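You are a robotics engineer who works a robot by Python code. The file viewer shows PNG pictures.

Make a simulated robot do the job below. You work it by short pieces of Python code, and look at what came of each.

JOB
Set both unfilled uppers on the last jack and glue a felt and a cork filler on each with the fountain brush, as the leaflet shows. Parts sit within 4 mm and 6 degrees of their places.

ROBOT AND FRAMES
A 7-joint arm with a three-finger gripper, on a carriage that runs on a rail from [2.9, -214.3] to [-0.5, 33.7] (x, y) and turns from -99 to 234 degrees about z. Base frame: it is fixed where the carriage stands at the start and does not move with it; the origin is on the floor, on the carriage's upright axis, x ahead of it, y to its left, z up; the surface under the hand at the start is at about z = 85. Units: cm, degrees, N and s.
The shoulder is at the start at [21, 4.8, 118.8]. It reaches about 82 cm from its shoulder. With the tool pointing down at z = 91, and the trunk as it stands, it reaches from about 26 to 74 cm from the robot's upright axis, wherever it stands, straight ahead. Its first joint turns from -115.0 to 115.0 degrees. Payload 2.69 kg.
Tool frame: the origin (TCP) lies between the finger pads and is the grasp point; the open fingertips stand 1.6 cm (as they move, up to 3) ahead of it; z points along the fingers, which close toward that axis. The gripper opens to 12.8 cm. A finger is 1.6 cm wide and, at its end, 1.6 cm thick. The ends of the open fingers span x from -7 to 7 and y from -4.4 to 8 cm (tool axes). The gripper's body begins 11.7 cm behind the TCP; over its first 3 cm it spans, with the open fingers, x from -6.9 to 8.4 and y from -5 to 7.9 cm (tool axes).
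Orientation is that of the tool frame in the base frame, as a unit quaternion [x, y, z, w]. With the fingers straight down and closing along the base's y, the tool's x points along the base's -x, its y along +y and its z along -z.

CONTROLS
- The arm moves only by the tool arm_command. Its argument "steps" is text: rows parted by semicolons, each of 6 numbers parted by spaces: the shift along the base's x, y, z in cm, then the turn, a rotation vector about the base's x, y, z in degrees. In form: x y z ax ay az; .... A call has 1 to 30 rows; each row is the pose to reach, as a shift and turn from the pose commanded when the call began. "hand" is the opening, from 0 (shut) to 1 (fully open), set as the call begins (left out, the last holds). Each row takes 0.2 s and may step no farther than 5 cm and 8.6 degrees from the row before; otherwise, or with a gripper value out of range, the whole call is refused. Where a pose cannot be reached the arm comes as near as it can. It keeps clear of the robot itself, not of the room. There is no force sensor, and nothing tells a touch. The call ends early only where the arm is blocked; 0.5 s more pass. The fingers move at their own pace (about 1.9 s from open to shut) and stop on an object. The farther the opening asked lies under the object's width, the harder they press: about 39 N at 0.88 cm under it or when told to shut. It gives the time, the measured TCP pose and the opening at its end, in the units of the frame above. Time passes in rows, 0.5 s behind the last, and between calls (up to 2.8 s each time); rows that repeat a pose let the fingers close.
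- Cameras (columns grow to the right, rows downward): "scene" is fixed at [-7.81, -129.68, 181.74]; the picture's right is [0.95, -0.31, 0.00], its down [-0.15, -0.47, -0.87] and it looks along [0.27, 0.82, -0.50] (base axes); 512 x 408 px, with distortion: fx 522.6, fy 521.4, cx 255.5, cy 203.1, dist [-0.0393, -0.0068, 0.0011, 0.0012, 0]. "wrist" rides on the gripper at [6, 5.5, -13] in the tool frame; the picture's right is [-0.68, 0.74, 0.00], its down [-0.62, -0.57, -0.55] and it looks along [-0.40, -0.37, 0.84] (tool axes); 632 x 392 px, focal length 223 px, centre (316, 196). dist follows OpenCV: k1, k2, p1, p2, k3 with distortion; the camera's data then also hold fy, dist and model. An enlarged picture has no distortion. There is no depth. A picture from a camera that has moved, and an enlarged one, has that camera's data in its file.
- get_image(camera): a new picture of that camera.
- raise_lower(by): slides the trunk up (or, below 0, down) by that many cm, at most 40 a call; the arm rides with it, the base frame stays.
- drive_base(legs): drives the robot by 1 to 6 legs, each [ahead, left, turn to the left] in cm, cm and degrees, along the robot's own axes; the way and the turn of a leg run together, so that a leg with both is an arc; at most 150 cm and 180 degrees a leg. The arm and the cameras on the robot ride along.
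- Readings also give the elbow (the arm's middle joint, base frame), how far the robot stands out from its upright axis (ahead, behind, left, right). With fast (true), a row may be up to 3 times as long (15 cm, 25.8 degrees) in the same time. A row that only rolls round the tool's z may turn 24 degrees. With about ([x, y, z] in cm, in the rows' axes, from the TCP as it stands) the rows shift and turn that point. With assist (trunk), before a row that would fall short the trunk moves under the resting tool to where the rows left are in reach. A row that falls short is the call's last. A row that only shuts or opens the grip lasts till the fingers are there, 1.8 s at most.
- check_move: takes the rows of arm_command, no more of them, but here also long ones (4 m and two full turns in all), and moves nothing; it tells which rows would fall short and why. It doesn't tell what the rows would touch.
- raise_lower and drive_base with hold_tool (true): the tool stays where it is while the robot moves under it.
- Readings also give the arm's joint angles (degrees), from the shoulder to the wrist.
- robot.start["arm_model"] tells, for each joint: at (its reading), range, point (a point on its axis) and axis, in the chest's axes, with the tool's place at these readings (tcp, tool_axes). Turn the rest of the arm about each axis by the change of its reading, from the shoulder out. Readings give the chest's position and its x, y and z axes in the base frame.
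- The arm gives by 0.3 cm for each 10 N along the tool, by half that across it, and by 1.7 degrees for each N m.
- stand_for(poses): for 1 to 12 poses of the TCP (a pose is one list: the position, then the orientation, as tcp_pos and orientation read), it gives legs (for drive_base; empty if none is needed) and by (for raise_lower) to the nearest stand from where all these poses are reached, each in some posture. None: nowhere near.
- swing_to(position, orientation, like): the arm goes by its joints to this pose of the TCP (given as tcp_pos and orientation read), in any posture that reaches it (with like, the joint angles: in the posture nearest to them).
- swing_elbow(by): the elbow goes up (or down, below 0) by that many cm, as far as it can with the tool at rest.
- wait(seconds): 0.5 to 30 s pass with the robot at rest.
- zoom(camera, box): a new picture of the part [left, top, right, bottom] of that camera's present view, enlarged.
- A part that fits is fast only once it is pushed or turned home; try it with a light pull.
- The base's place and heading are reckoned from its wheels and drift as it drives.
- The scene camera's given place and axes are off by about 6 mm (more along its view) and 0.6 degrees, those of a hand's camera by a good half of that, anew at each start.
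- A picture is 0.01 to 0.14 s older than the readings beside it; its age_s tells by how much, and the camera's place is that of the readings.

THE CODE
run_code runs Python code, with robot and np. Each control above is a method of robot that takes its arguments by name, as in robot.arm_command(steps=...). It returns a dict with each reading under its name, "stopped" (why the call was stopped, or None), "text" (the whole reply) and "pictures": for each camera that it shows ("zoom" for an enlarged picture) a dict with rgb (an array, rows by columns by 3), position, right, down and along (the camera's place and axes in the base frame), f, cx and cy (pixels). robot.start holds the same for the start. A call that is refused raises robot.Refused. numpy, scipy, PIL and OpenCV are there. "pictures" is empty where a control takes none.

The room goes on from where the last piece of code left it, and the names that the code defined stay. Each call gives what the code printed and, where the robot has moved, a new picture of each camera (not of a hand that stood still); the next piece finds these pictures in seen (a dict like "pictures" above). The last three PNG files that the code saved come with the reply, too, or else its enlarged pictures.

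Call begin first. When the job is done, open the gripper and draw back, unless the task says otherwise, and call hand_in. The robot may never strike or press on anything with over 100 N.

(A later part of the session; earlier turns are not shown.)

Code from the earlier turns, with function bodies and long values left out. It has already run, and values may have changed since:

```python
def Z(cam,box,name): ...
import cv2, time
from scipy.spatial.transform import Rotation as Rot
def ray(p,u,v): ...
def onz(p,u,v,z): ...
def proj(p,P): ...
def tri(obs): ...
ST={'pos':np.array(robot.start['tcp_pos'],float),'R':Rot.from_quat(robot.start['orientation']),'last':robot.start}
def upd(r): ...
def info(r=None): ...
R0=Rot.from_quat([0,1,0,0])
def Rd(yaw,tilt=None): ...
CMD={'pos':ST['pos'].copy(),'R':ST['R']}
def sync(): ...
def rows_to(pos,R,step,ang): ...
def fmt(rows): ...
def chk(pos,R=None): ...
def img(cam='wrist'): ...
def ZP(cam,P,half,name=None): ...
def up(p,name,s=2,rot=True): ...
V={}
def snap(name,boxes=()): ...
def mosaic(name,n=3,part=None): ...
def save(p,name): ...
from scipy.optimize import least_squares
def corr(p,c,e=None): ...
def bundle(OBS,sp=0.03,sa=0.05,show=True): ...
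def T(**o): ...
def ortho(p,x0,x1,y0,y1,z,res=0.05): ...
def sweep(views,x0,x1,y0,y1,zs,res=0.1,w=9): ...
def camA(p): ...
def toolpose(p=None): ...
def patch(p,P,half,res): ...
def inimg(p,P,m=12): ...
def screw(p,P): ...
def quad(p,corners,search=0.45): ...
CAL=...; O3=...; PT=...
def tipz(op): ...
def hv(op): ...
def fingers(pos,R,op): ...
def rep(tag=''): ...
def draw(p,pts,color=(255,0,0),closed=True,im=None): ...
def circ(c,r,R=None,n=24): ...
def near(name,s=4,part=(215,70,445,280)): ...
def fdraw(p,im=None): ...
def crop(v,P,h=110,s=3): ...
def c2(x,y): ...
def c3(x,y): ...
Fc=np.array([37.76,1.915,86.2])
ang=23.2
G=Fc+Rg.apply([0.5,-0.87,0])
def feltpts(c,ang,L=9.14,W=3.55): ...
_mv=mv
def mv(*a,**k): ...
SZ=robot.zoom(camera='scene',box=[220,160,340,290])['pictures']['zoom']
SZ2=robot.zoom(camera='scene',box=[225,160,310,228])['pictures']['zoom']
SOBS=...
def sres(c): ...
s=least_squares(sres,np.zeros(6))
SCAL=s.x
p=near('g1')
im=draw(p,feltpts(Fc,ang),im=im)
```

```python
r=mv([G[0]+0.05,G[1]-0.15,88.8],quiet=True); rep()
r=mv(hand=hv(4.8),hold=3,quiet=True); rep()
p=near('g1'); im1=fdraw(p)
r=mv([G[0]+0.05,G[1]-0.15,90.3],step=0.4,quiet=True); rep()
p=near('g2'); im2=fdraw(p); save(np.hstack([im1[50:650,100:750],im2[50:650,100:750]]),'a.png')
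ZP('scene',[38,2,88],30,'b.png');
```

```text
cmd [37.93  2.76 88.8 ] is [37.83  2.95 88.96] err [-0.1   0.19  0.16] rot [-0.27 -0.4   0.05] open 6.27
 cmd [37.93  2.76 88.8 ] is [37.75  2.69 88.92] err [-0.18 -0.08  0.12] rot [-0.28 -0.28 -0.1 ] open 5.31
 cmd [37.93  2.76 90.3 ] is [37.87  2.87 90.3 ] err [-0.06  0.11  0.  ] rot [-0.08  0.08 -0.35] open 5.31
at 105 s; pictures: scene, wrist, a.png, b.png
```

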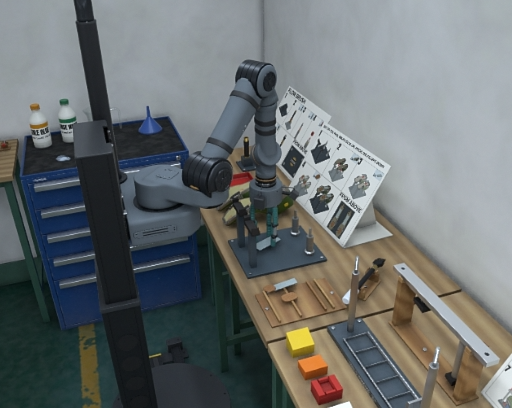

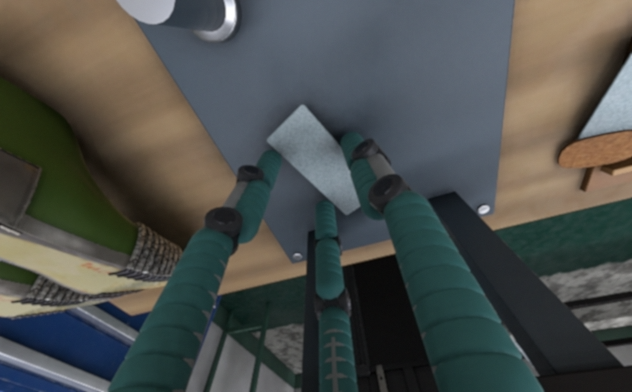

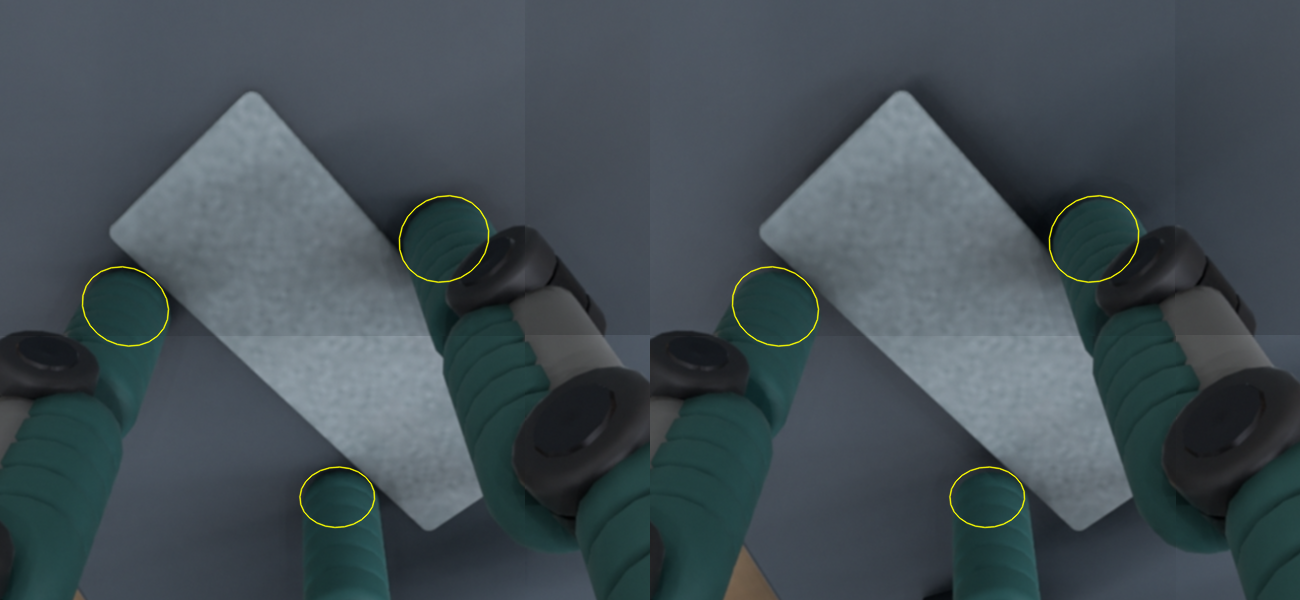

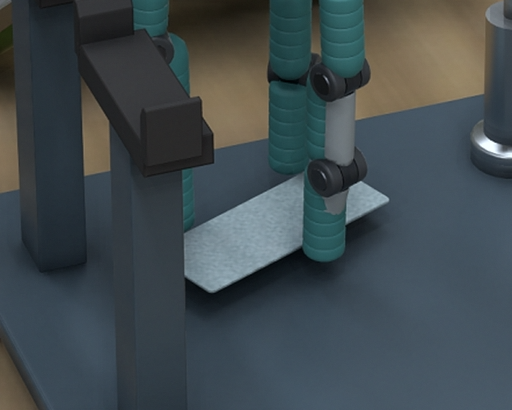

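```python
r=mv([40.3,2.0,93.5],step=0.7)
chk([41,-20,93.5])
r=mv([40.3,-12,93.5],step=1.2)
r=mv([42,-22,93.5],step=1.2)
r=mv([44.35,-25.4,93],Rd(-179),step=1.2,ang=3)
p=near('g1'); save(fdraw(p),'a.png'); print(r['opening'])
```

```text
pos [40.2   2.1  93.55] err [-0.1   0.1   0.05] ang 0.27 open 5.31 J [26.5, -50.2, 29.2, 146.9, 4.6, 4.9, 173.6] t 106.3
every row is in reach
pos [ 40.17 -11.76  93.42] err [-0.13  0.24 -0.08] ang 0.27 open 5.31 J [56.7, -59.2, 33.0, 137.7, -1.2, 11.2, 155.0] t 109.2
pos [ 41.89 -21.88  93.59] err [-0.11  0.12  0.09] ang 0.27 open 5.31 J [62.7, -47.1, 36.4, 126.7, -4.6, 20.0, 135.9] t 111.5
pos [ 44.19 -25.28  92.98] err [-0.16  0.12 -0.02] ang 0.26 open 5.31 J [60.6, -39.7, 39.8, 119.6, -5.6, 23.6, 151.8] t 113.6
5.31
at 114 s; pictures: scene, wrist, a.png
```

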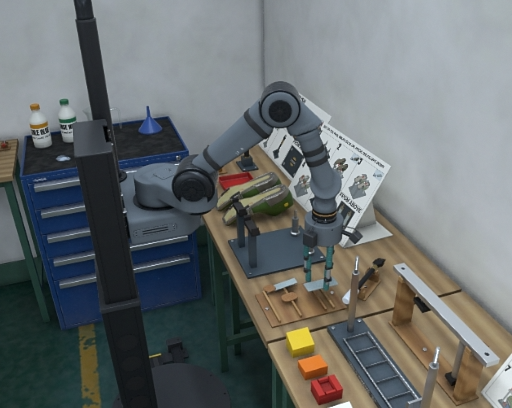

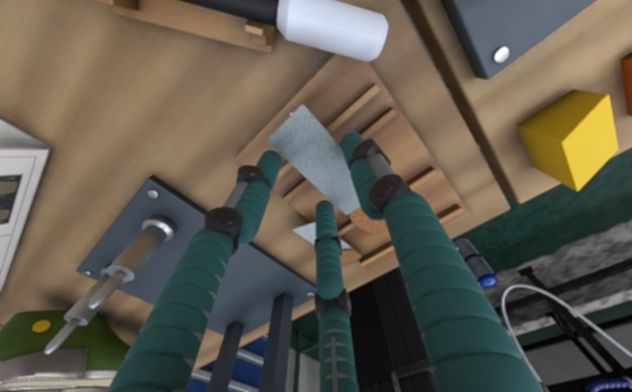

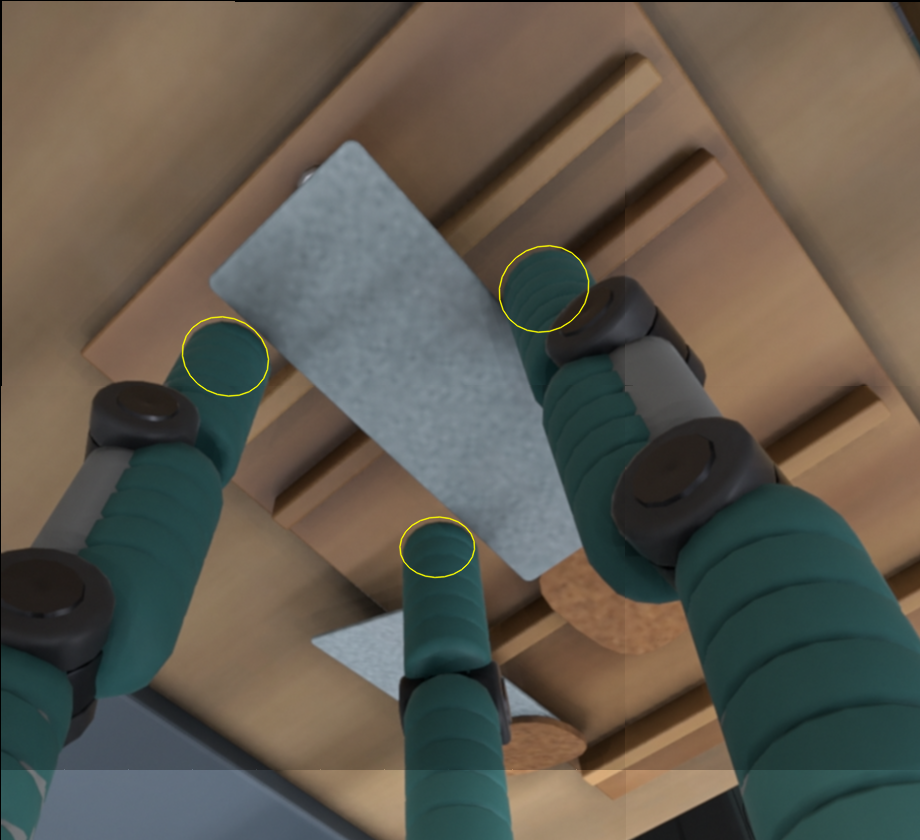

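```python
def intool(p,u,v,ztool):
    o,d=ray(corr(p,CAL),u,v); o=p['Rt'].inv().apply(o-p['t']); d=p['Rt'].inv().apply(d); return o+d*(ztool-o[2])/d[2]
p=V['g1']; print([intool(p,*uv,2.78) for uv in [(352,137),(207,283),(528,583)]])
for z in (90.4,89.9,89.7,89.55):
    r=mv([44.4,-25.5,z],step=0.6,quiet=True); t,_=rep()
    if t[2]-z>0.2 and z<89.8: break
r=mv(hand=hv(6.6),hold=3,quiet=True); rep()
r=mv([44.4,-25.5,93],step=0.8,quiet=True)
r=mv([43,-24,103],hand=1.0,step=2,hold=1)
p=mosaic('r4',3,(150,20,480,260)); save(p,'a.png')
```

```text
[array([4.18, 2.77, 2.78]), array([ 4.17, -0.81,  2.78]), array([-4.94, -0.81,  2.78])]
 cmd [ 44.4 -25.5  90.4] is [ 44.19 -25.36  90.31] err [-0.21  0.14 -0.09] rot [-0.   -0.18 -0.04] open 5.31
 cmd [ 44.4 -25.5  89.9] is [ 44.33 -25.37  89.94] err [-0.07  0.13  0.04] rot [-0.   -0.26  0.14] open 5.31
 cmd [ 44.4 -25.5  89.7] is [ 44.31 -25.25  89.76] err [-0.09  0.25  0.06] rot [ 0.03 -0.2   0.11] open 5.31
 cmd [ 44.4  -25.5   89.55] is [ 44.24 -25.34  89.67] err [-0.16  0.16  0.12] rot [-0.09 -0.09  0.07] open 5.31
 cmd [ 44.4  -25.5   89.55] is [ 44.21 -25.44  89.56] err [-0.19  0.06  0.01] rot [-0.22 -0.09 -0.02] open 6.62
pos [ 42.8  -23.74 102.99] err [-0.2   0.26 -0.01] ang 0.03 open 12.79 J [61.3, -42.3, 21.6, 120.5, -11.4, 44.0, 148.5] t 120.9
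at 121 s; pictures: scene, wrist, a.png
```

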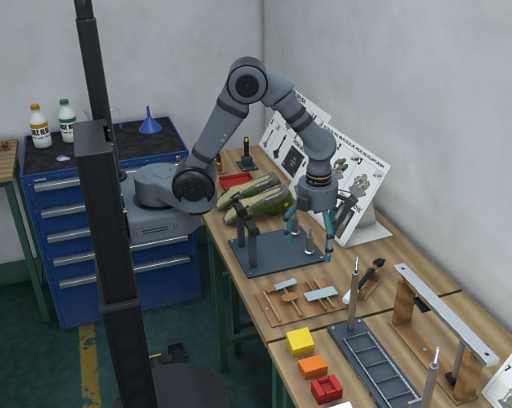

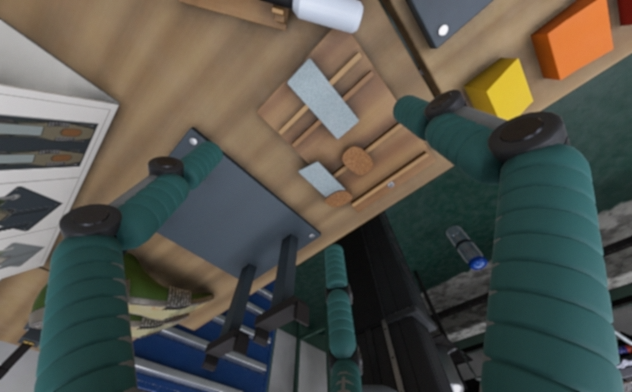

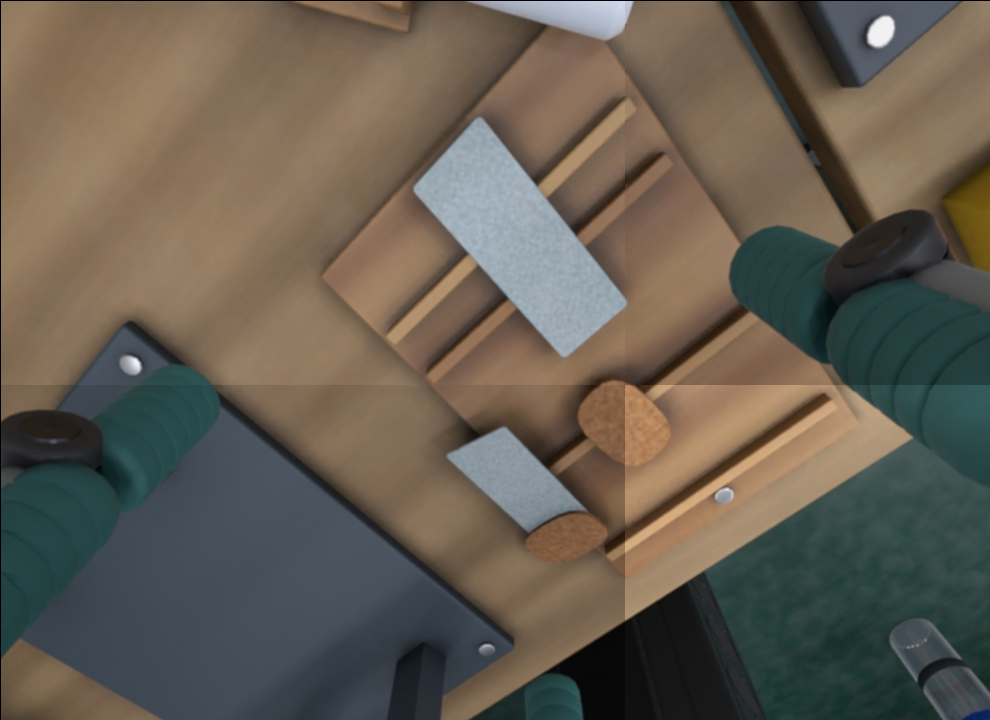

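```python
JO=np.mean([PT[n] for n in ['S1','S2','S3','S4']],0); JO[2]=0
dx=(PT['S1']-PT['S3']+PT['S2']-PT['S4'])/2; dy=(PT['S2']-PT['S1']+PT['S4']-PT['S3'])/2
JA=(np.degrees(np.arctan2(dx[1],dx[0]))*23.4+np.degrees(np.arctan2(-dy[0],dy[1]))*18.6)/42; JR=Rot.from_euler('z',JA,degrees=True)
def toJ(P): return JR.inv().apply(np.array(P)-JO)
def frJ(P): return JR.apply(P)+JO
print(JO,JA,[toJ(PT[n]) for n in ['S1','S2','S3','S4','pinL','pinR','C1','C2']])
r=mv([43,-20,112],step=3); r=mv([46,-12,114],Rd(-70),ang=8); r=mv([50,-3,112],Rd(42),ang=8); r=mv([55,-1.5,107],Rd(42),hold=2,step=2)
p=img(); save(p,'a.png')
```

```text
[40.01 -0.69  0.  ] 0.7497321834833126 [array([11.69, -9.31, 86.36]), array([11.71,  9.31, 86.23]), array([-11.68,  -9.32,  86.35]), array([-11.71,   9.32,  86.39]), array([ 9.02,  5.81, 95.59]), array([ 9.05, -5.84, 95.44]), array([ 12.85, -10.37,  86.14]), array([12.87, 10.45, 85.95])]
pos [ 42.74 -19.99 112.01] err [-0.26  0.01  0.01] ang 0.29 open 12.79 J [55.8, -41.9, 7.3, 115.8, -18.3, 66.4, 147.0] t 122.2
pos [ 45.82 -11.89 114.02] err [-0.18  0.11  0.02] ang 0.24 open 12.79 J [55.4, -57.4, 10.5, 106.4, -20.9, 74.5, 51.4] t 125.5
pos [ 49.92  -2.84 111.95] err [-0.08  0.16 -0.05] ang 0.32 open 12.79 J [47.7, -62.5, 18.3, 99.8, -20.4, 72.9, -47.5] t 129.0
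pos [ 54.99  -1.26 106.92] err [-0.01  0.24 -0.08] ang 0.17 open 12.79 J [46.1, -61.0, 31.1, 91.6, -18.6, 67.4, -45.4] t 130.6
at 131 s; pictures: scene, wrist, a.png
```

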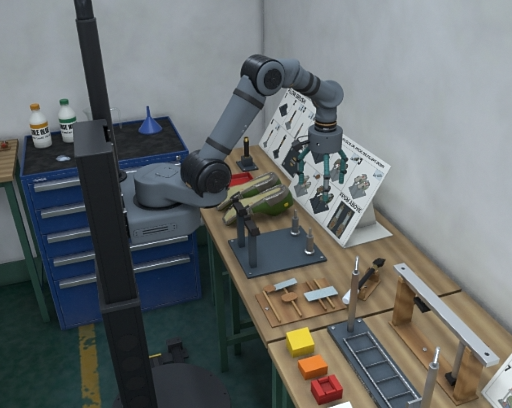

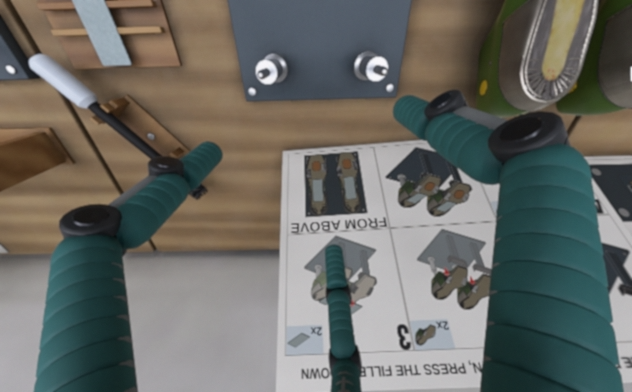

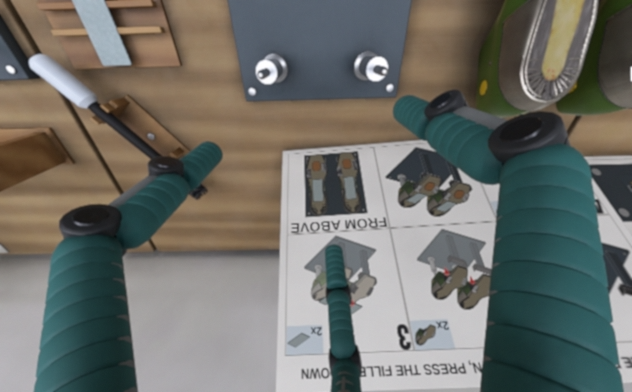

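```python
L4=robot.zoom(camera='wrist',box=[280,149,392,219])['pictures']['zoom']
g=cv2.cvtColor(L4['rgb'],cv2.COLOR_RGB2GRAY)
m=(g<110).astype(np.uint8); m=cv2.morphologyEx(m,cv2.MORPH_OPEN,np.ones((5,5)))
cs,_=cv2.findContours(m,cv2.RETR_EXTERNAL,cv2.CHAIN_APPROX_NONE); c=max(cs,key=cv2.contourArea)
ap=cv2.approxPolyDP(cv2.convexHull(c),10,True)[:,0].astype(float); print(ap)
s=ap.sum(1);d=ap[:,0]-ap[:,1]; q=np.array([ap[s.argmin()],ap[d.argmax()],ap[s.argmax()],ap[d.argmin()]])
# picture is upside down: top-left = toe side, -y
dst=np.array([[-12.86,-10.4],[-12.86,10.4],[12.86,10.4],[12.86,-10.4]])
SC=40
def j2px(P): P=np.array(P,float); return np.stack([(P[...,0]+14)*SC,(11.5-P[...,1])*SC],-1)
def px2j(u): u=np.array(u,float); return np.stack([u[...,0]/SC-14,11.5-u[...,1]/SC],-1)
Hm=cv2.getPerspectiveTransform(q.astype(np.float32),j2px(dst).astype(np.float32))
LT=cv2.warpPerspective(L4['rgb'],Hm,(28*SC,23*SC),flags=cv2.INTER_CUBIC)
gg=cv2.cvtColor(LT,cv2.COLOR_RGB2GRAY).astype(float); src=[];dd=[]
for sx in (-1,1):
    for sy in (-1,1):
        u=j2px([11.7*sx,9.315*sy]).astype(int); w=gg[u[1]-28:u[1]+29,u[0]-28:u[0]+29]; mm=(w>(w.min()+w.max())/2).astype(np.uint8)
        n,lab,st,ce=cv2.connectedComponentsWithStats(mm); k=lab[28,28]; src.append(ce[k]+u-28); dd.append(j2px([11.7*sx,9.315*sy])); print(px2j(src[-1]),st[k,4])
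H2=cv2.getPerspectiveTransform(np.float32(src),np.float32(dd))
LT=cv2.warpPerspective(L4['rgb'],H2@Hm,(28*SC,23*SC),flags=cv2.INTER_CUBIC)
im=np.clip(LT*1.5,0,255).astype(np.uint8)
for y in (5.82,-5.82):
    cv2.drawMarker(im,tuple(j2px([9.03,y]).astype(int).tolist()),(255,0,0),cv2.MARKER_CROSS,15)
    cv2.rectangle(im,tuple(j2px([-11.05,y-3.6]).astype(int).tolist()),tuple(j2px([-8.5,y+3.6]).astype(int).tolist()),(255,0,0),1)
save(im,'a.png')
for nm,m in dict(felt=(LT[...,2].astype(int)>LT[...,0]+5)&(gg>95),cork=(LT[...,0].astype(int)>LT[...,2]+45)).items():
    m=cv2.morphologyEx(m.astype(np.uint8),cv2.MORPH_OPEN,np.ones((9,9)))
    for c in cv2.findContours(m,cv2.RETR_EXTERNAL,cv2.CHAIN_APPROX_NONE)[0]:
        if 10000<cv2.contourArea(c)<80000:
            M=cv2.moments(c);rc=cv2.minAreaRect(c);print(nm,px2j([M['m10']/M['m00'],M['m01']/M['m00']]),np.array(rc[1])/SC,rc[2],-np.degrees(0.5*np.arctan2(2*M['mu11'],M['mu20']-M['mu02'])))
```

```text
[[437.  13.]
 [492. 358.]
 [146. 382.]
 [137.  37.]]
[-11.65  -9.21] 809
[-11.63   9.24] 826
[11.58 -9.25] 825
[11.62  9.23] 826
felt [ 2.78 -5.86] [3.4  8.65] 90.0 0.10759795957515492
felt [2.8  5.71] [3.38 8.65] 90.0 -0.07819716762815007
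cork [-7.59 -5.91] [2.95 4.17] 90.0 0.8620309939845888
cork [-7.59  5.71] [2.92 4.2 ] 90.0 1.1293458340053957
at 131 s; pictures: a.png
```

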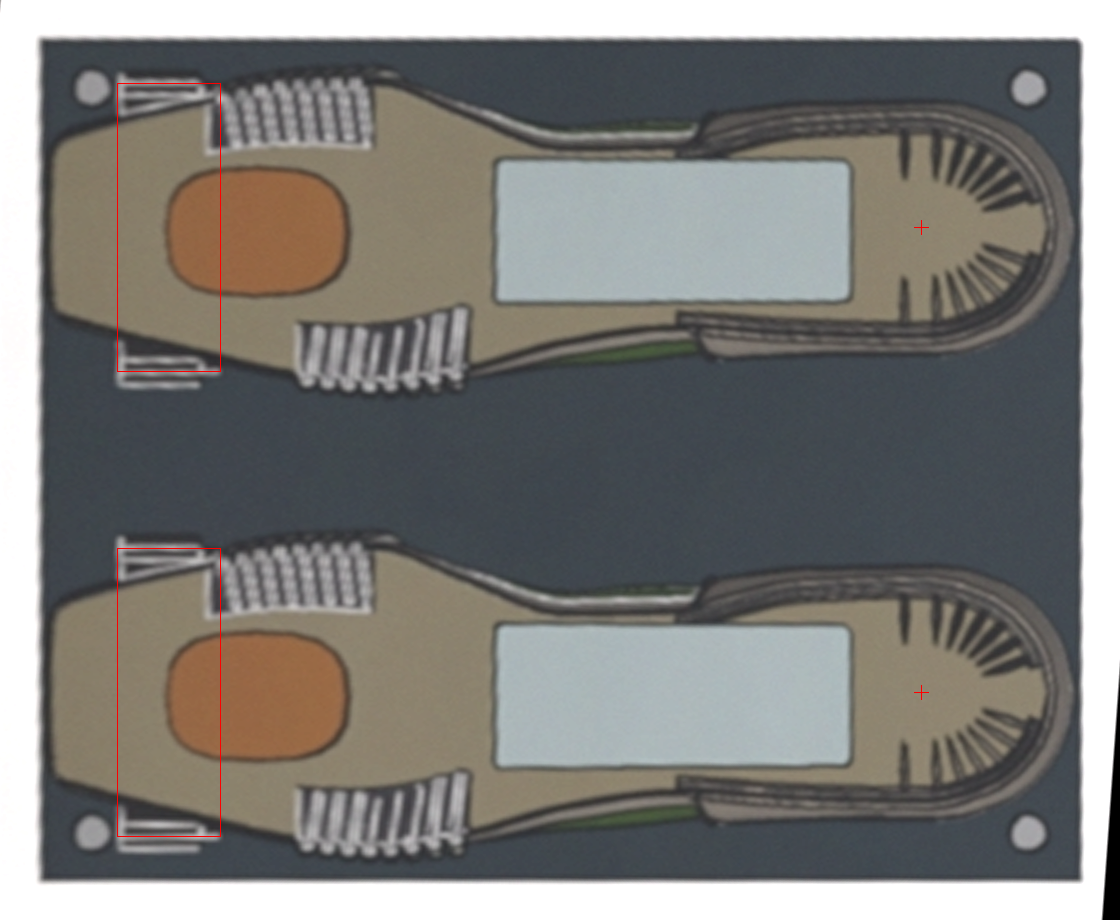

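```python
L5=robot.zoom(camera='wrist',box=[372,142,492,218])['pictures']['zoom']
# leaflet plane from the four plate corners of the top view, seen in several pictures
def qcorners(p,guess):
    return guess
pl=np.array([[-12.9,-10.45],[-12.9,10.45],[12.9,10.45],[12.9,-10.45]])
uv4=cv2.perspectiveTransform(j2px(pl)[None].astype(np.float32),np.linalg.inv(H2@Hm))[0]
V['L4']=L4
o=[dict(L4=tuple(uv4[0]),j1=(618,494),j4=(311,189)),dict(L4=tuple(uv4[1]),j1=(743,486),j4=(357,343),j2=(986,136)),dict(L4=tuple(uv4[2]),j4=(200,392),j2=(1197,119)),dict(L4=tuple(uv4[3]),j4=(117,210),j2=(1138,324))]
LP=[]
for x in o: X,e=T(**x);LP.append(X);print(X,e)
LP=np.array(LP)
# refine by PnP on the known rectangle
pc=corr(L4,CAL);K=np.array([[pc['f'],0,pc['cx']],[0,pc['f'],pc['cy']],[0,0,1]])
ex=(LP[3]+LP[2]-LP[0]-LP[1]);ey=(LP[1]+LP[2]-LP[0]-LP[3]);print(np.linalg.norm(ex)/np.linalg.norm(ey),25.8/20.9,ex@ey/np.linalg.norm(ex)/np.linalg.norm(ey))
ex/=np.linalg.norm(ex);ey-=ex*(ex@ey);ey/=np.linalg.norm(ey);print(ex,ey)
def page(p,a0,a1,b0,b1,res=0.012):
    A,B=np.meshgrid(np.arange(a1,a0,-res),np.arange(b1,b0,-res))
    P=LP.mean(0)+A[...,None]*ey+B[...,None]*ex
    uv=proj(corr(p,CAL),P).astype(np.float32);return cv2.remap(p['rgb'],uv[...,0],uv[...,1],cv2.INTER_CUBIC)
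P5=page(L5,7,22,-7,7); save(np.clip(P5*1.5,0,255).astype(np.uint8),'a.png')
```

```text
[60.99 -3.1  86.61] [0.08 0.07 0.02]
[60.38  5.28 86.81] [0.11 0.11 0.07 0.03]
[65.7   5.67 95.37] [0.07 0.04 0.06]
[66.44 -2.74 95.23] [0.08 0.02 0.09]
1.2044595620684748 1.2344497607655505 0.011562313283936336
[0.53 0.04 0.85] [-0.09  1.    0.01]
at 131 s; pictures: a.png
```

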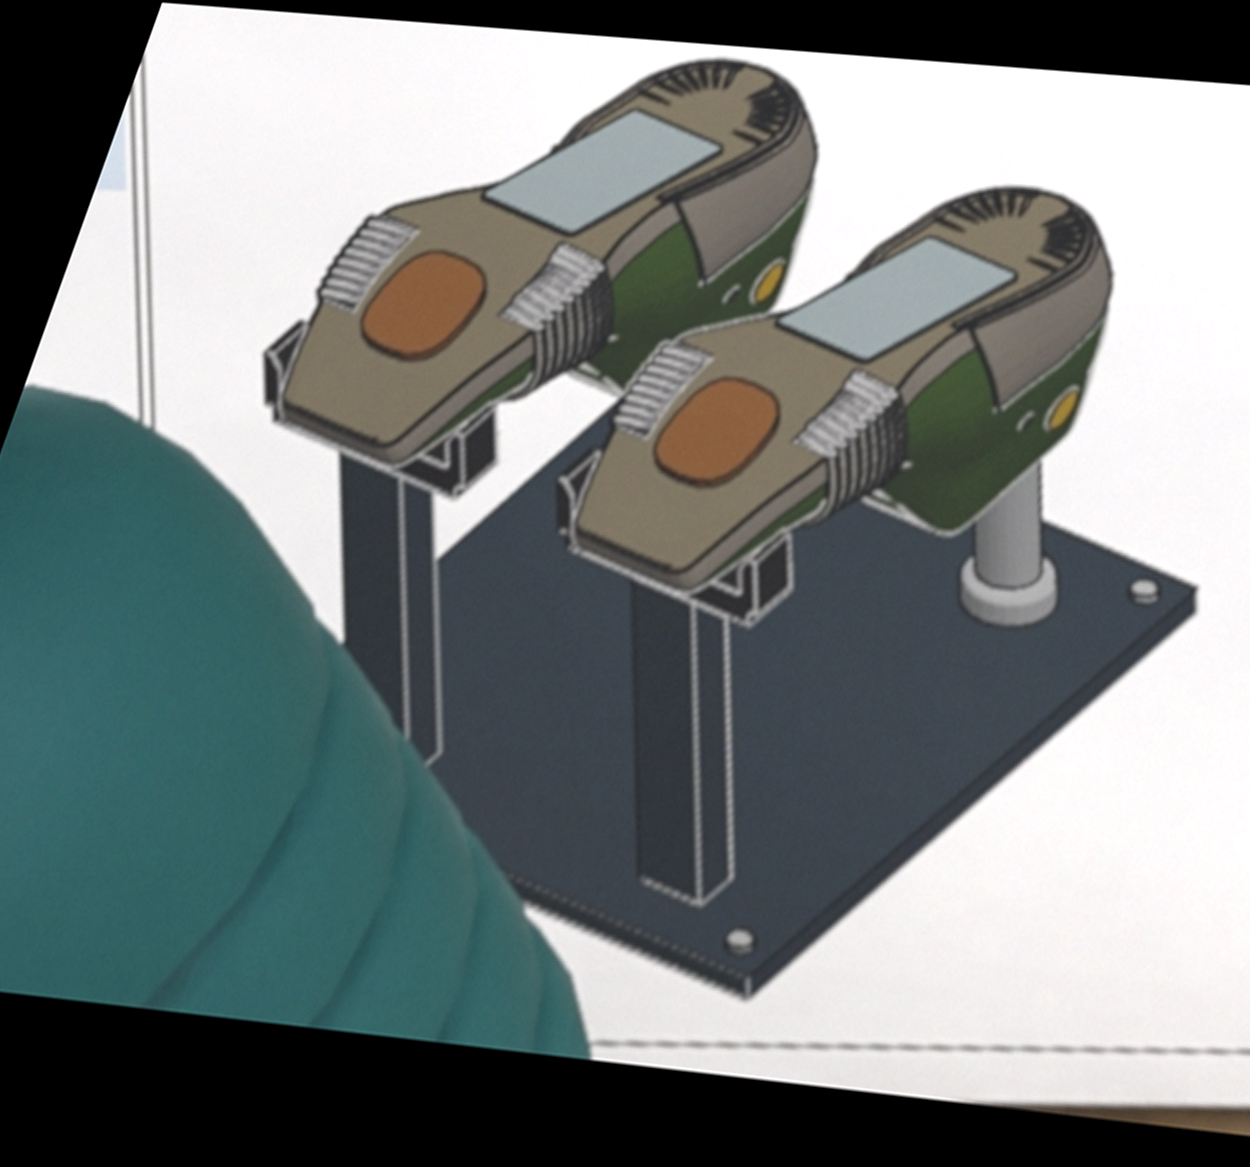

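```python
r=mv([50,5,112],Rd(42))
r=mv([42,22,110],Rd(42)); r=mv([41,21,106],Rd(42),hold=2); p=mosaic('a1',4,(200,0,440,260))
r=mv([43,20,106],Rd(132),hold=2,ang=8); p=mosaic('a2',4,(150,0,480,170)); save(p,'a.png')
r=mv([43,21,108],Rd(42),ang=8); r=mv([42,20,106],Rd(-48),hold=2,ang=8); p=mosaic('a3',4,(150,0,480,170)); save(p,'b.png')
r=mv([44,21,106],Rd(-138),hold=2,ang=8); p=mosaic('a4',4,(200,0,440,260)); save(np.hstack([V['a1']['rgb'],p['rgb']]),'c.png')
```

```text
pos [ 49.92   5.1  111.99] err [-0.08  0.1  -0.01] ang 0.17 open 12.79 J [41.7, -67.6, 20.5, 96.4, -20.9, 74.4, -36.7] t 132.0
pos [ 41.91  22.15 109.94] err [-0.09  0.15 -0.06] ang 0.26 open 12.79 J [25.5, -78.8, 23.1, 97.5, -19.6, 70.1, -7.8] t 133.9
pos [ 40.67  21.14 105.96] err [-0.33  0.14 -0.04] ang 0.17 open 12.79 J [30.0, -84.0, 25.5, 103.1, -16.3, 60.3, -4.1] t 134.7
pos [ 42.85  20.1  106.02] err [-0.15  0.1   0.02] ang 0.36 open 12.79 J [27.4, -77.2, 24.8, 104.0, -15.8, 59.4, -98.2] t 137.6
pos [ 42.97  21.18 108.02] err [-0.03  0.18  0.02] ang 0.49 open 12.79 J [31.9, -83.5, 27.6, 96.2, -18.4, 65.9, -7.8] t 140.5
pos [ 41.98  20.2  106.02] err [-0.02  0.2   0.02] ang 0.30 open 12.79 J [35.9, -87.5, 29.3, 98.7, -16.5, 61.2, 83.3] t 143.4
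pos [ 43.89  21.24 106.12] err [-0.11  0.24  0.12] ang 0.45 open 12.79 J [36.4, -86.5, 32.6, 91.5, -17.6, 65.8, 170.3] t 146.4
at 146 s; pictures: scene, wrist, a.png, b.png, c.png
```

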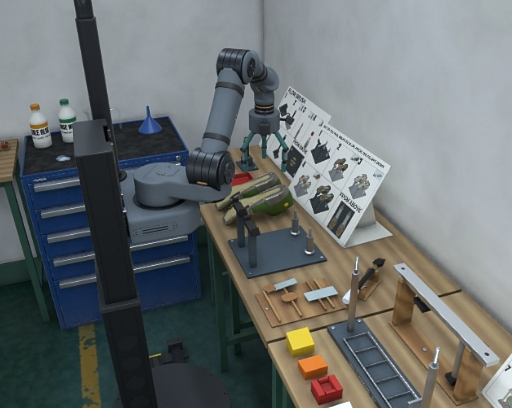

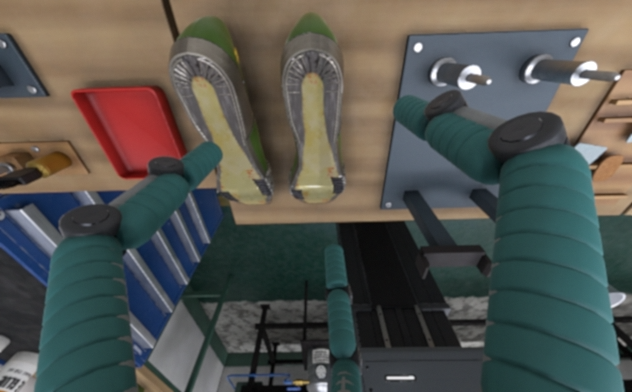

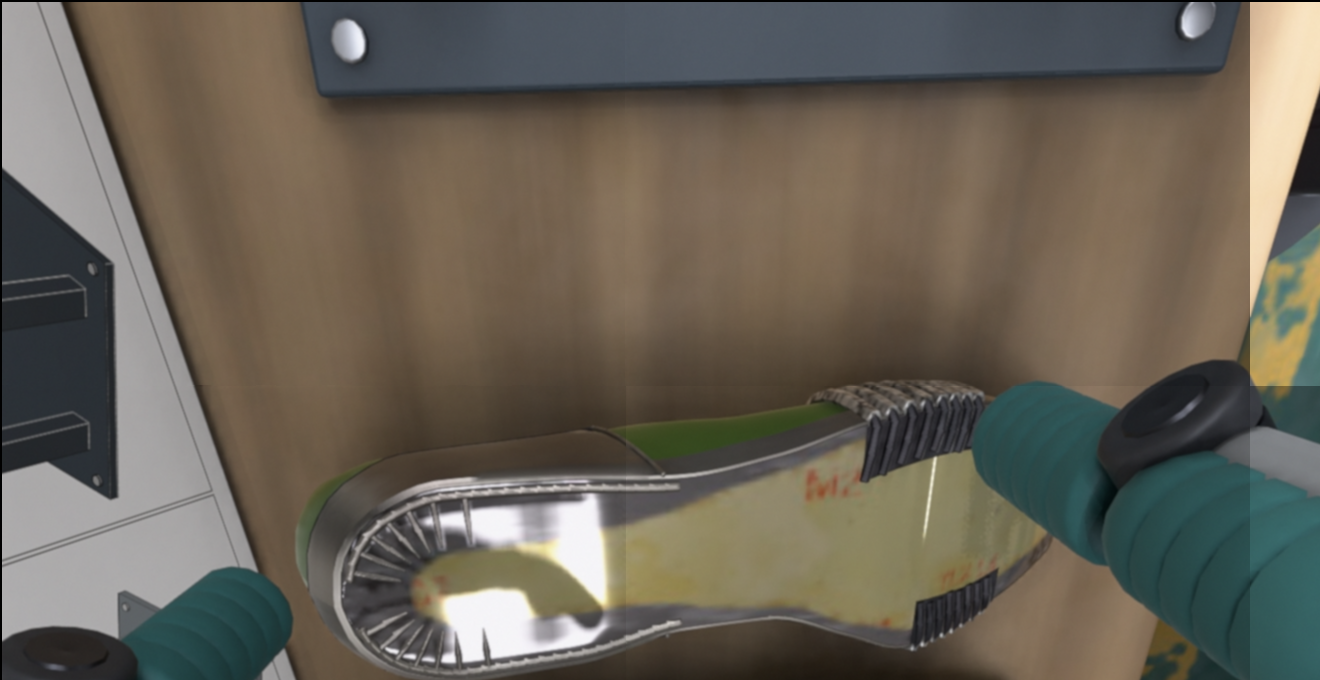

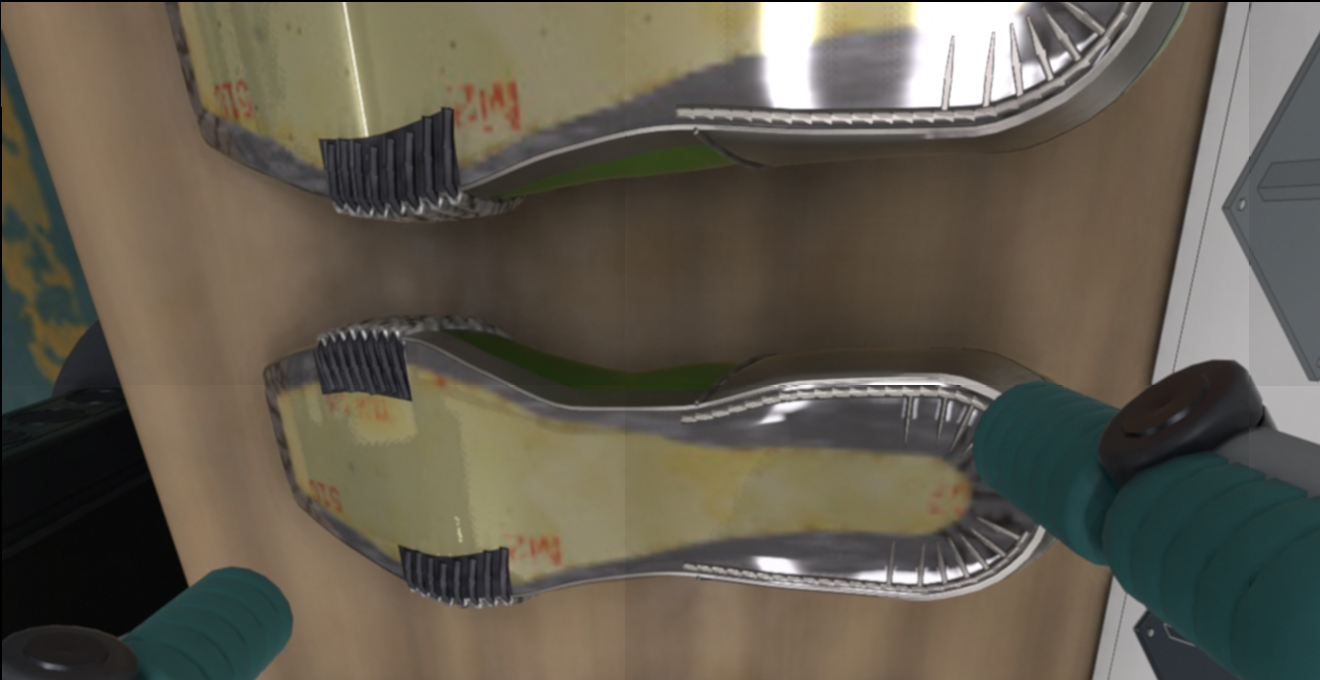

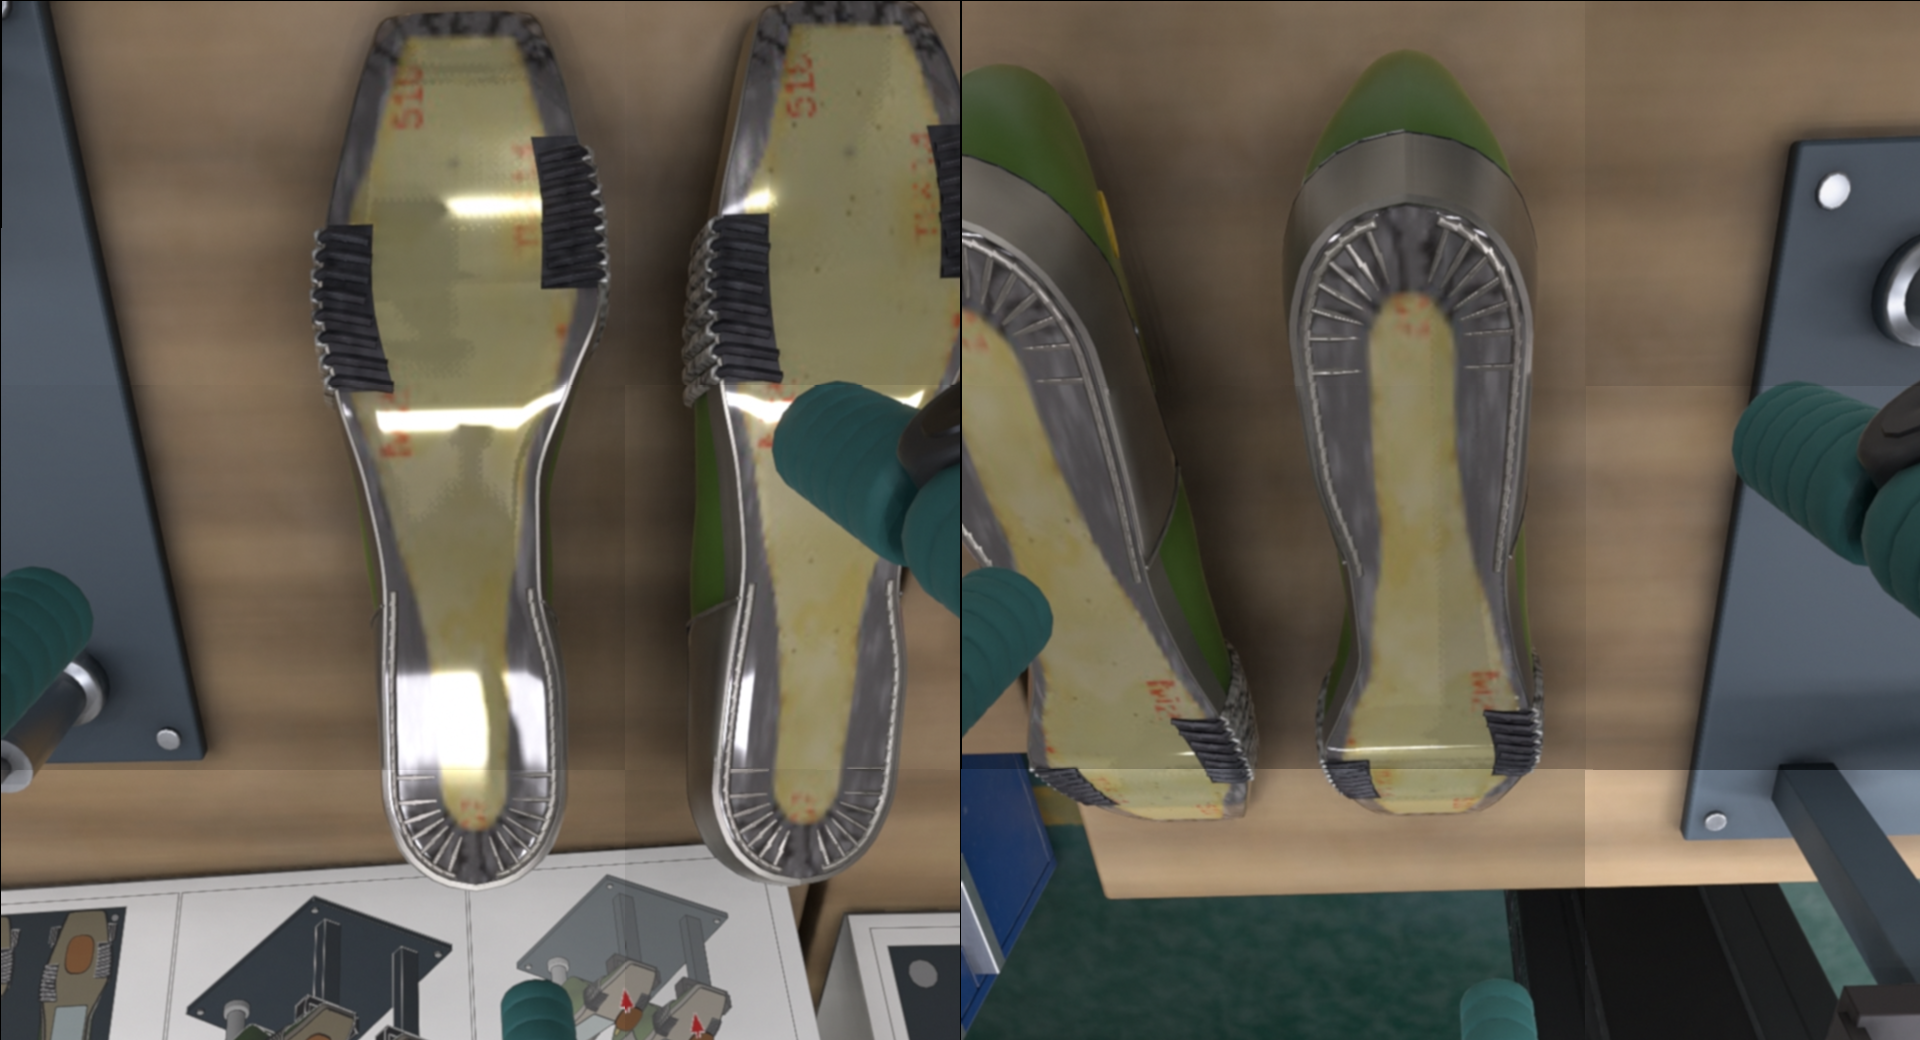

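```python
FA=dict(rh=dict(a1=(394,392),a2=(863,483),a3=(509,547),a4=(524,710)),rt=dict(a1=(372,225),a3=(399,546),a4=(534,774)),
lh=dict(a1=(542,289),a2=(916,602),a3=(410,400),a4=(409,760)),lt=dict(a1=(532,137),a2=(997,569),a3=(322,393),a4=(417,797)),
sr=dict(a1=(393,592),a2=(679,487),a3=(683,568),a4=(538,572)),sl=dict(a1=(531,590),a2=(680,623),a3=(682,420),a4=(399,576)),
cr=dict(a1=(435,777),a2=(471,547),a3=(892,540),a4=(505,368)),cl=dict(a1=(512,776),a2=(485,626),a3=(907,442),a4=(402,372)),
heel=dict(a1=(474,831),a2=(411,592),a3=(973,493),a4=(450,291)),dot=dict(j4=(520,555),j3=(264,186),a4=(148,225)))
PA={}
for n,o in FA.items(): PA[n],e=T(**o); print(n,PA[n],e)
# leaflet: top view (x,y rel. to pin) and heights from the oblique view
LF=dict(rh=(-11.33,-2.02,103.35),rt=(-15.58,-2.42,103.25),lh=(-13.72,2.03,103.6),lt=(-17.83,1.93,102.9),sr=(-6.05,-2.25,102.0),sl=(-6.05,1.88,102.0),cr=(-0.42,-1.24,np.nan),cl=(-0.42,1.18,np.nan),dot=(np.nan,np.nan,95.07))
def fres(x):
    R=Rot.from_rotvec(x[3:],degrees=True);r=[]
    for n,l in LF.items():
        d=R.apply(PA[n]-[50,21,90])+x[:3]-l; r+=list(np.nan_to_num(d)/[.06,.06,.25])
    return np.array(r)
s=least_squares(fres,[0,0,96,0,26,0]);print(s.x,np.sqrt(np.diag(np.linalg.inv(s.jac.T@s.jac))));print(s.fun.reshape(-1,3)*[.06,.06,.25])
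RA=Rot.from_rotvec(s.x[3:],degrees=True)
for n in PA: print(n,RA.apply(PA[n]-[50,21,90])+s.x[:3])
SA=robot.zoom(camera='scene',box=[212,165,297,233])['pictures']['zoom']; up(SA,'a.png',2,False)
```

```text
rh [37.28 19.3  92.13] [0.04 0.13 0.17 0.1 ]
rt [33.48 18.75 90.2 ] [0.04 0.09 0.12]
lh [34.89 23.31 91.33] [0.05 0.05 0.11 0.1 ]
lt [31.54 23.16 88.82] [0.06 0.04 0.06 0.05]
sr [42.54 19.06 93.36] [0.04 0.07 0.12 0.09]
sl [42.51 23.11 93.36] [0.05 0.08 0.13 0.1 ]
cr [48.19 20.21 94.67] [0.04 0.05 0.15 0.15]
cl [48.19 22.67 94.55] [0.1  0.14 0.23 0.14]
heel [49.98 21.46 95.02] [0.12 0.13 0.25 0.16]
dot [52.26 31.09 71.37] [3.43 3.07 4.08]
[  0.47   2.8  100.14  37.77  11.87   6.29] [0.05 0.06 0.17 0.63 0.74 0.27]
[[-0.04  0.1  -0.63]
 [ 0.09  0.58 -1.76]
 [-0.31 -0.73  1.35]
 [-0.02  0.19  0.55]
 [ 0.08  0.28  0.7 ]
 [-0.1  -0.67  3.2 ]
 [ 0.21  0.33  0.  ]
 [ 0.09 -0.08  0.  ]
 [ 0.    0.   -3.41]]
rh [-11.37  -1.92 102.72]
rt [-15.49  -1.84 101.49]
lh [-14.03   1.3  104.95]
lt [-17.85   2.12 103.45]
sr [ -5.97  -1.97 102.7 ]
sl [ -6.15   1.21 105.2 ]
cr [ -0.21  -0.91 103.53]
cl [ -0.33   1.1  104.96]
heel [  1.56   0.16 104.3 ]
dot [-1.89 22.2  91.66]
at 146 s; pictures: a.png
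```

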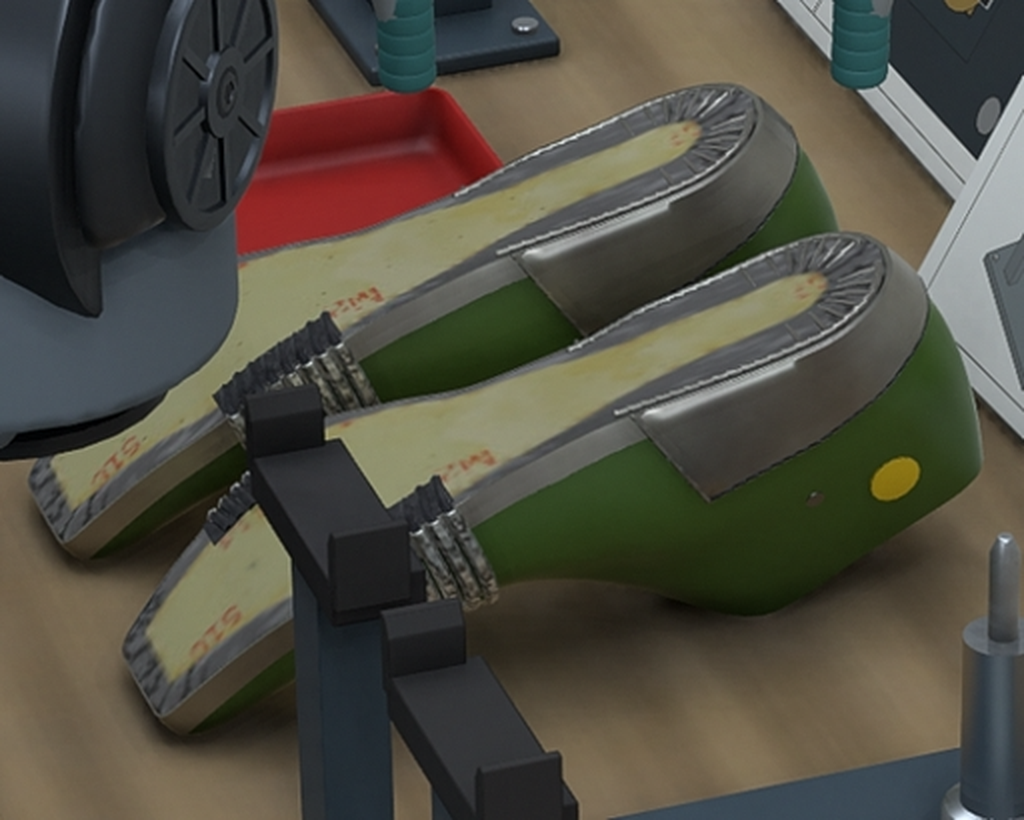

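```python
FA['dot']=dict(j4=(520,555),j3=(264,186))
O4=dict(O3); O4.update({'A_'+n:o for n,o in FA.items()})
O4['S2']=dict(O4['S2'],a1=(168,739),a2=(349,39),a4=(874,190)); O4['S4']=dict(O4['S4'],a2=(1197,19),a4=(756,821))
O4['A_rh']=dict(O4['A_rh'],u2=(750,198),u1=(569,470)); O4['A_lh']=dict(O4['A_lh'],u2=(785,289),u1=(521,396)); O4['A_lt']=dict(O4['A_lt'],u2=(838,279),u1=(470,388)); O4['A_heel']=dict(O4['A_heel'],u2=(472,259),u1=(801,451),j3=(172,228))
CAL2,PT2=bundle(O4,sp=0.05,sa=0.08,show=True)
PA={n:PT2['A_'+n] for n in FA}
s=least_squares(fres,[0,0,96,0,26,0]);print(s.x,np.sqrt(np.diag(np.linalg.inv(s.jac.T@s.jac))));print(s.fun.reshape(-1,3)*[.06,.06,.25])
RA=Rot.from_rotvec(s.x[3:],degrees=True)
for n in PA: print(n,RA.apply(PA[n]-[50,21,90])+s.x[:3])
sc=corr(SA,SCAL)
def ony(p,u,v,y): o,d=ray(p,u,v); return o+d*(y-o[1])/d[1]
print(proj(sc,PA['dot'])*2+.5,proj(sc,PA['sr'])*2+.5,proj(sc,PA['rh'])*2+.5)
a=ony(sc,790/2,605/2,20.2);b=ony(sc,950/2,503/2,20.3);print(a,b,np.degrees(np.arctan2(b[2]-a[2],b[0]-a[0])))
```

```text
cal [-0.05 -0.11  0.55 -0.18  0.26  0.16] sd [0.03 0.07 0.07 0.07 0.06 0.06] rms px 0.6554340685324774
[[-0.03  0.03 -0.05  0.02  0.07  0.  ]
 [ 0.01  0.01  0.02  0.05 -0.03  0.11]
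 [-0.06 -0.1  -0.02 -0.06  0.01 -0.21]
 [ 0.06  0.04  0.03  0.02  0.03  0.  ]
 [-0.01  0.   -0.01  0.    0.02  0.01]
 [-0.04 -0.02 -0.01 -0.03  0.07 -0.03]
 [-0.01  0.02 -0.01  0.05  0.02  0.02]
 [ 0.02  0.03  0.03  0.03 -0.05 -0.01]
 [ 0.01  0.01 -0.    0.02 -0.02 -0.  ]
 [ 0.01 -0.04  0.01 -0.07 -0.02  0.01]
 [-0.02  0.01 -0.01  0.02  0.04  0.  ]
 [-0.02 -0.01 -0.01  0.    0.04 -0.  ]
 [-0.   -0.01 -0.   -0.02  0.   -0.01]
 [-0.   -0.01  0.   -0.01  0.01  0.01]
 [-0.01  0.    0.01 -0.04  0.03  0.  ]
 [ 0.   -0.    0.01 -0.03 -0.01 -0.05]
 [-0.   -0.01  0.01  0.02  0.02 -0.04]
 [ 0.   -0.01  0.03  0.   -0.03  0.  ]
 [ 0.05  0.05 -0.03  0.09 -0.07  0.04]
 [ 0.01 -0.02  0.05 -0.04  0.01  0.01]
 [-0.   -0.02 -0.02 -0.04 -0.   -0.01]
 [-0.01 -0.    0.   -0.    0.02 -0.01]
 [ 0.01  0.01 -0.04  0.08 -0.05  0.08]
 [ 0.02  0.04  0.    0.04 -0.02  0.05]]
S1 [51.81 -9.86 86.39]
S2 [51.6   8.73 86.25]
S3 [ 28.47 -10.14  86.42]
S4 [28.21  8.47 86.39]
pinR [49.13 -6.42 95.46]
pinL [48.95  5.22 95.6 ]
F1 [39.08 -6.46 86.23]
F2 [37.74 -3.2  86.23]
F3 [46.17  0.33 86.23]
F4 [47.53 -3.01 86.24]
C1 [ 52.99 -10.9   86.18]
C2 [52.76  9.91 85.96]
RS1 [ 47.61 -25.8   85.94]
RS2 [ 28.12 -26.06  86.16]
CS [ 57.95 -26.48  85.94]
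f2_a [ 39.51 -17.46  87.14]
f2_b [ 39.11 -20.85  88.03]
rail1n [ 29.27 -19.61  86.4 ]
rail1f [ 29.45 -32.59  86.48]
rail2f [ 35.46 -32.49  86.6 ]
rail3n [ 42.55 -19.43  86.73]
rail3f [ 42.77 -32.36  86.65]
rail4n [ 44.94 -19.4   86.73]
rail4f [ 45.12 -32.3   86.74]
c1 [ 48.68 -18.84  85.68]
c2 [ 26.84 -19.15  85.57]
c3 [ 27.04 -33.02  85.69]
k1 [ 31.46 -18.46  86.09]
k2 [ 35.11 -24.77  86.65]
A_rh [37.25 19.31 92.17]
A_rt [33.43 18.78 90.25]
A_lh [34.88 23.33 91.37]
A_lt [31.53 23.16 88.91]
A_sr [42.51 19.07 93.39]
A_sl [42.48 23.11 93.4 ]
A_cr [48.16 20.2  94.7 ]
A_cl [48.15 22.67 94.58]
A_heel [49.93 21.45 95.03]
A_dot [51.34 19.18 89.6 ]
[-0.79 -0.5  95.77 -0.71 26.02 -0.78] [0.09 0.17 0.15 1.77 0.73 0.24]
[[ 0.02  0.05 -0.01]
 [-0.01 -0.04  0.04]
 [-0.03  0.05  0.  ]
 [-0.01  0.01 -0.04]
 [-0.   -0.03  0.13]
 [ 0.02 -0.12  0.09]
 [ 0.03  0.01  0.  ]
 [-0.    0.06  0.  ]
 [ 0.    0.   -0.22]]
rh [-11.31  -1.97 103.34]
rt [-15.59  -2.46 103.29]
lh [-13.75   2.08 103.6 ]
lt [-17.84   1.94 102.86]
sr [ -6.05  -2.28 102.13]
sl [ -6.03   1.76 102.09]
cr [ -0.39  -1.23 100.81]
cl [ -0.42   1.24 100.67]
heel [  1.36  -0.01 100.31]
dot [ 0.22 -2.35 94.85]
[895.59 468.92] [610.05 409.42] [433.37 474.3 ]
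[48.45 20.2  84.94] [53.55 20.3  87.36] 25.386131774153807
at 146 s; pictures: none, as the robot has not moved
```

```python
MU={n:RA.apply(PA[n]-[50,21,90])+s.x[:3]-[0,0,92.2] for n in PA}
RUA=RA.inv(); tUA=RA.inv().apply(np.array([0,0,92.2])-s.x[:3])+[50,21,90]; print(tUA,RUA.as_rotvec(degrees=True))
RGU=Rot.from_euler('y',13,degrees=True)*Rd(1.5); GU=np.array([-4.96,-1.55,7.89])
Rg=RUA*RGU; G=tUA+RUA.apply(GU); print(G,(Rg*R0.inv()).as_rotvec(degrees=True),fingers(G,Rg,11.8))
upv=-Rg.apply([0,0,1])
r=mv([44,21,109],Rd(-60),ang=8); r=mv(G+upv*14,Rg,hand=hv(11.8),ang=8)
chk(G)
r=mv(G+upv*6,hold=1,step=2); rep()
def udraw(p,t,R,im=None):
    im=p['rgb'].copy() if im is None else im
    for n,m in MU.items():
        u,v=proj(corr(p,CAL),t+R.apply(m)); cv2.circle(im,(int(u*16),int(v*16)),4*16,(255,0,0),1,cv2.LINE_AA,4)
    return im
p=near('ga0',3,(130,40,520,330)); save(udraw(p,tUA,RUA,fdraw(p)),'a.png')
ZP('scene',G+[0,0,3],50,'b.png');
```

```text
[52.27 21.56 87.14] [  0.71 -26.02   0.78]
[44.37 19.84 92.04] [  0.45 -13.03   2.35] [[44.53 26.56 90.18]
 [39.3  16.29 88.84]
 [50.6  16.75 91.46]]
pos [ 43.86  21.11 109.03] err [-0.14  0.11  0.03] ang 0.19 open 12.79 J [30.9, -80.8, 26.9, 93.9, -19.1, 69.6, 90.5] t 148.8
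pos [ 41.09  19.79 105.59] err [-0.13  0.12 -0.09] ang 0.41 open 11.8 J [41.5, -102.0, 25.3, 110.2, -29.9, 44.9, 60.3] t 150.9
every row is in reach
pos [43.23 19.78 97.8 ] err [ 0.21  0.01 -0.09] ang 0.42 open 11.8 J [44.2, -101.7, 38.5, 108.9, -32.3, 31.3, 68.7] t 152.3
 cmd [43.02 19.77 97.89] is [43.23 19.89 98.  ] err [0.21 0.12 0.11] rot [ 0.04 -0.27 -0.34] open 11.8
at 152 s; pictures: scene, wrist, a.png, b.png
```

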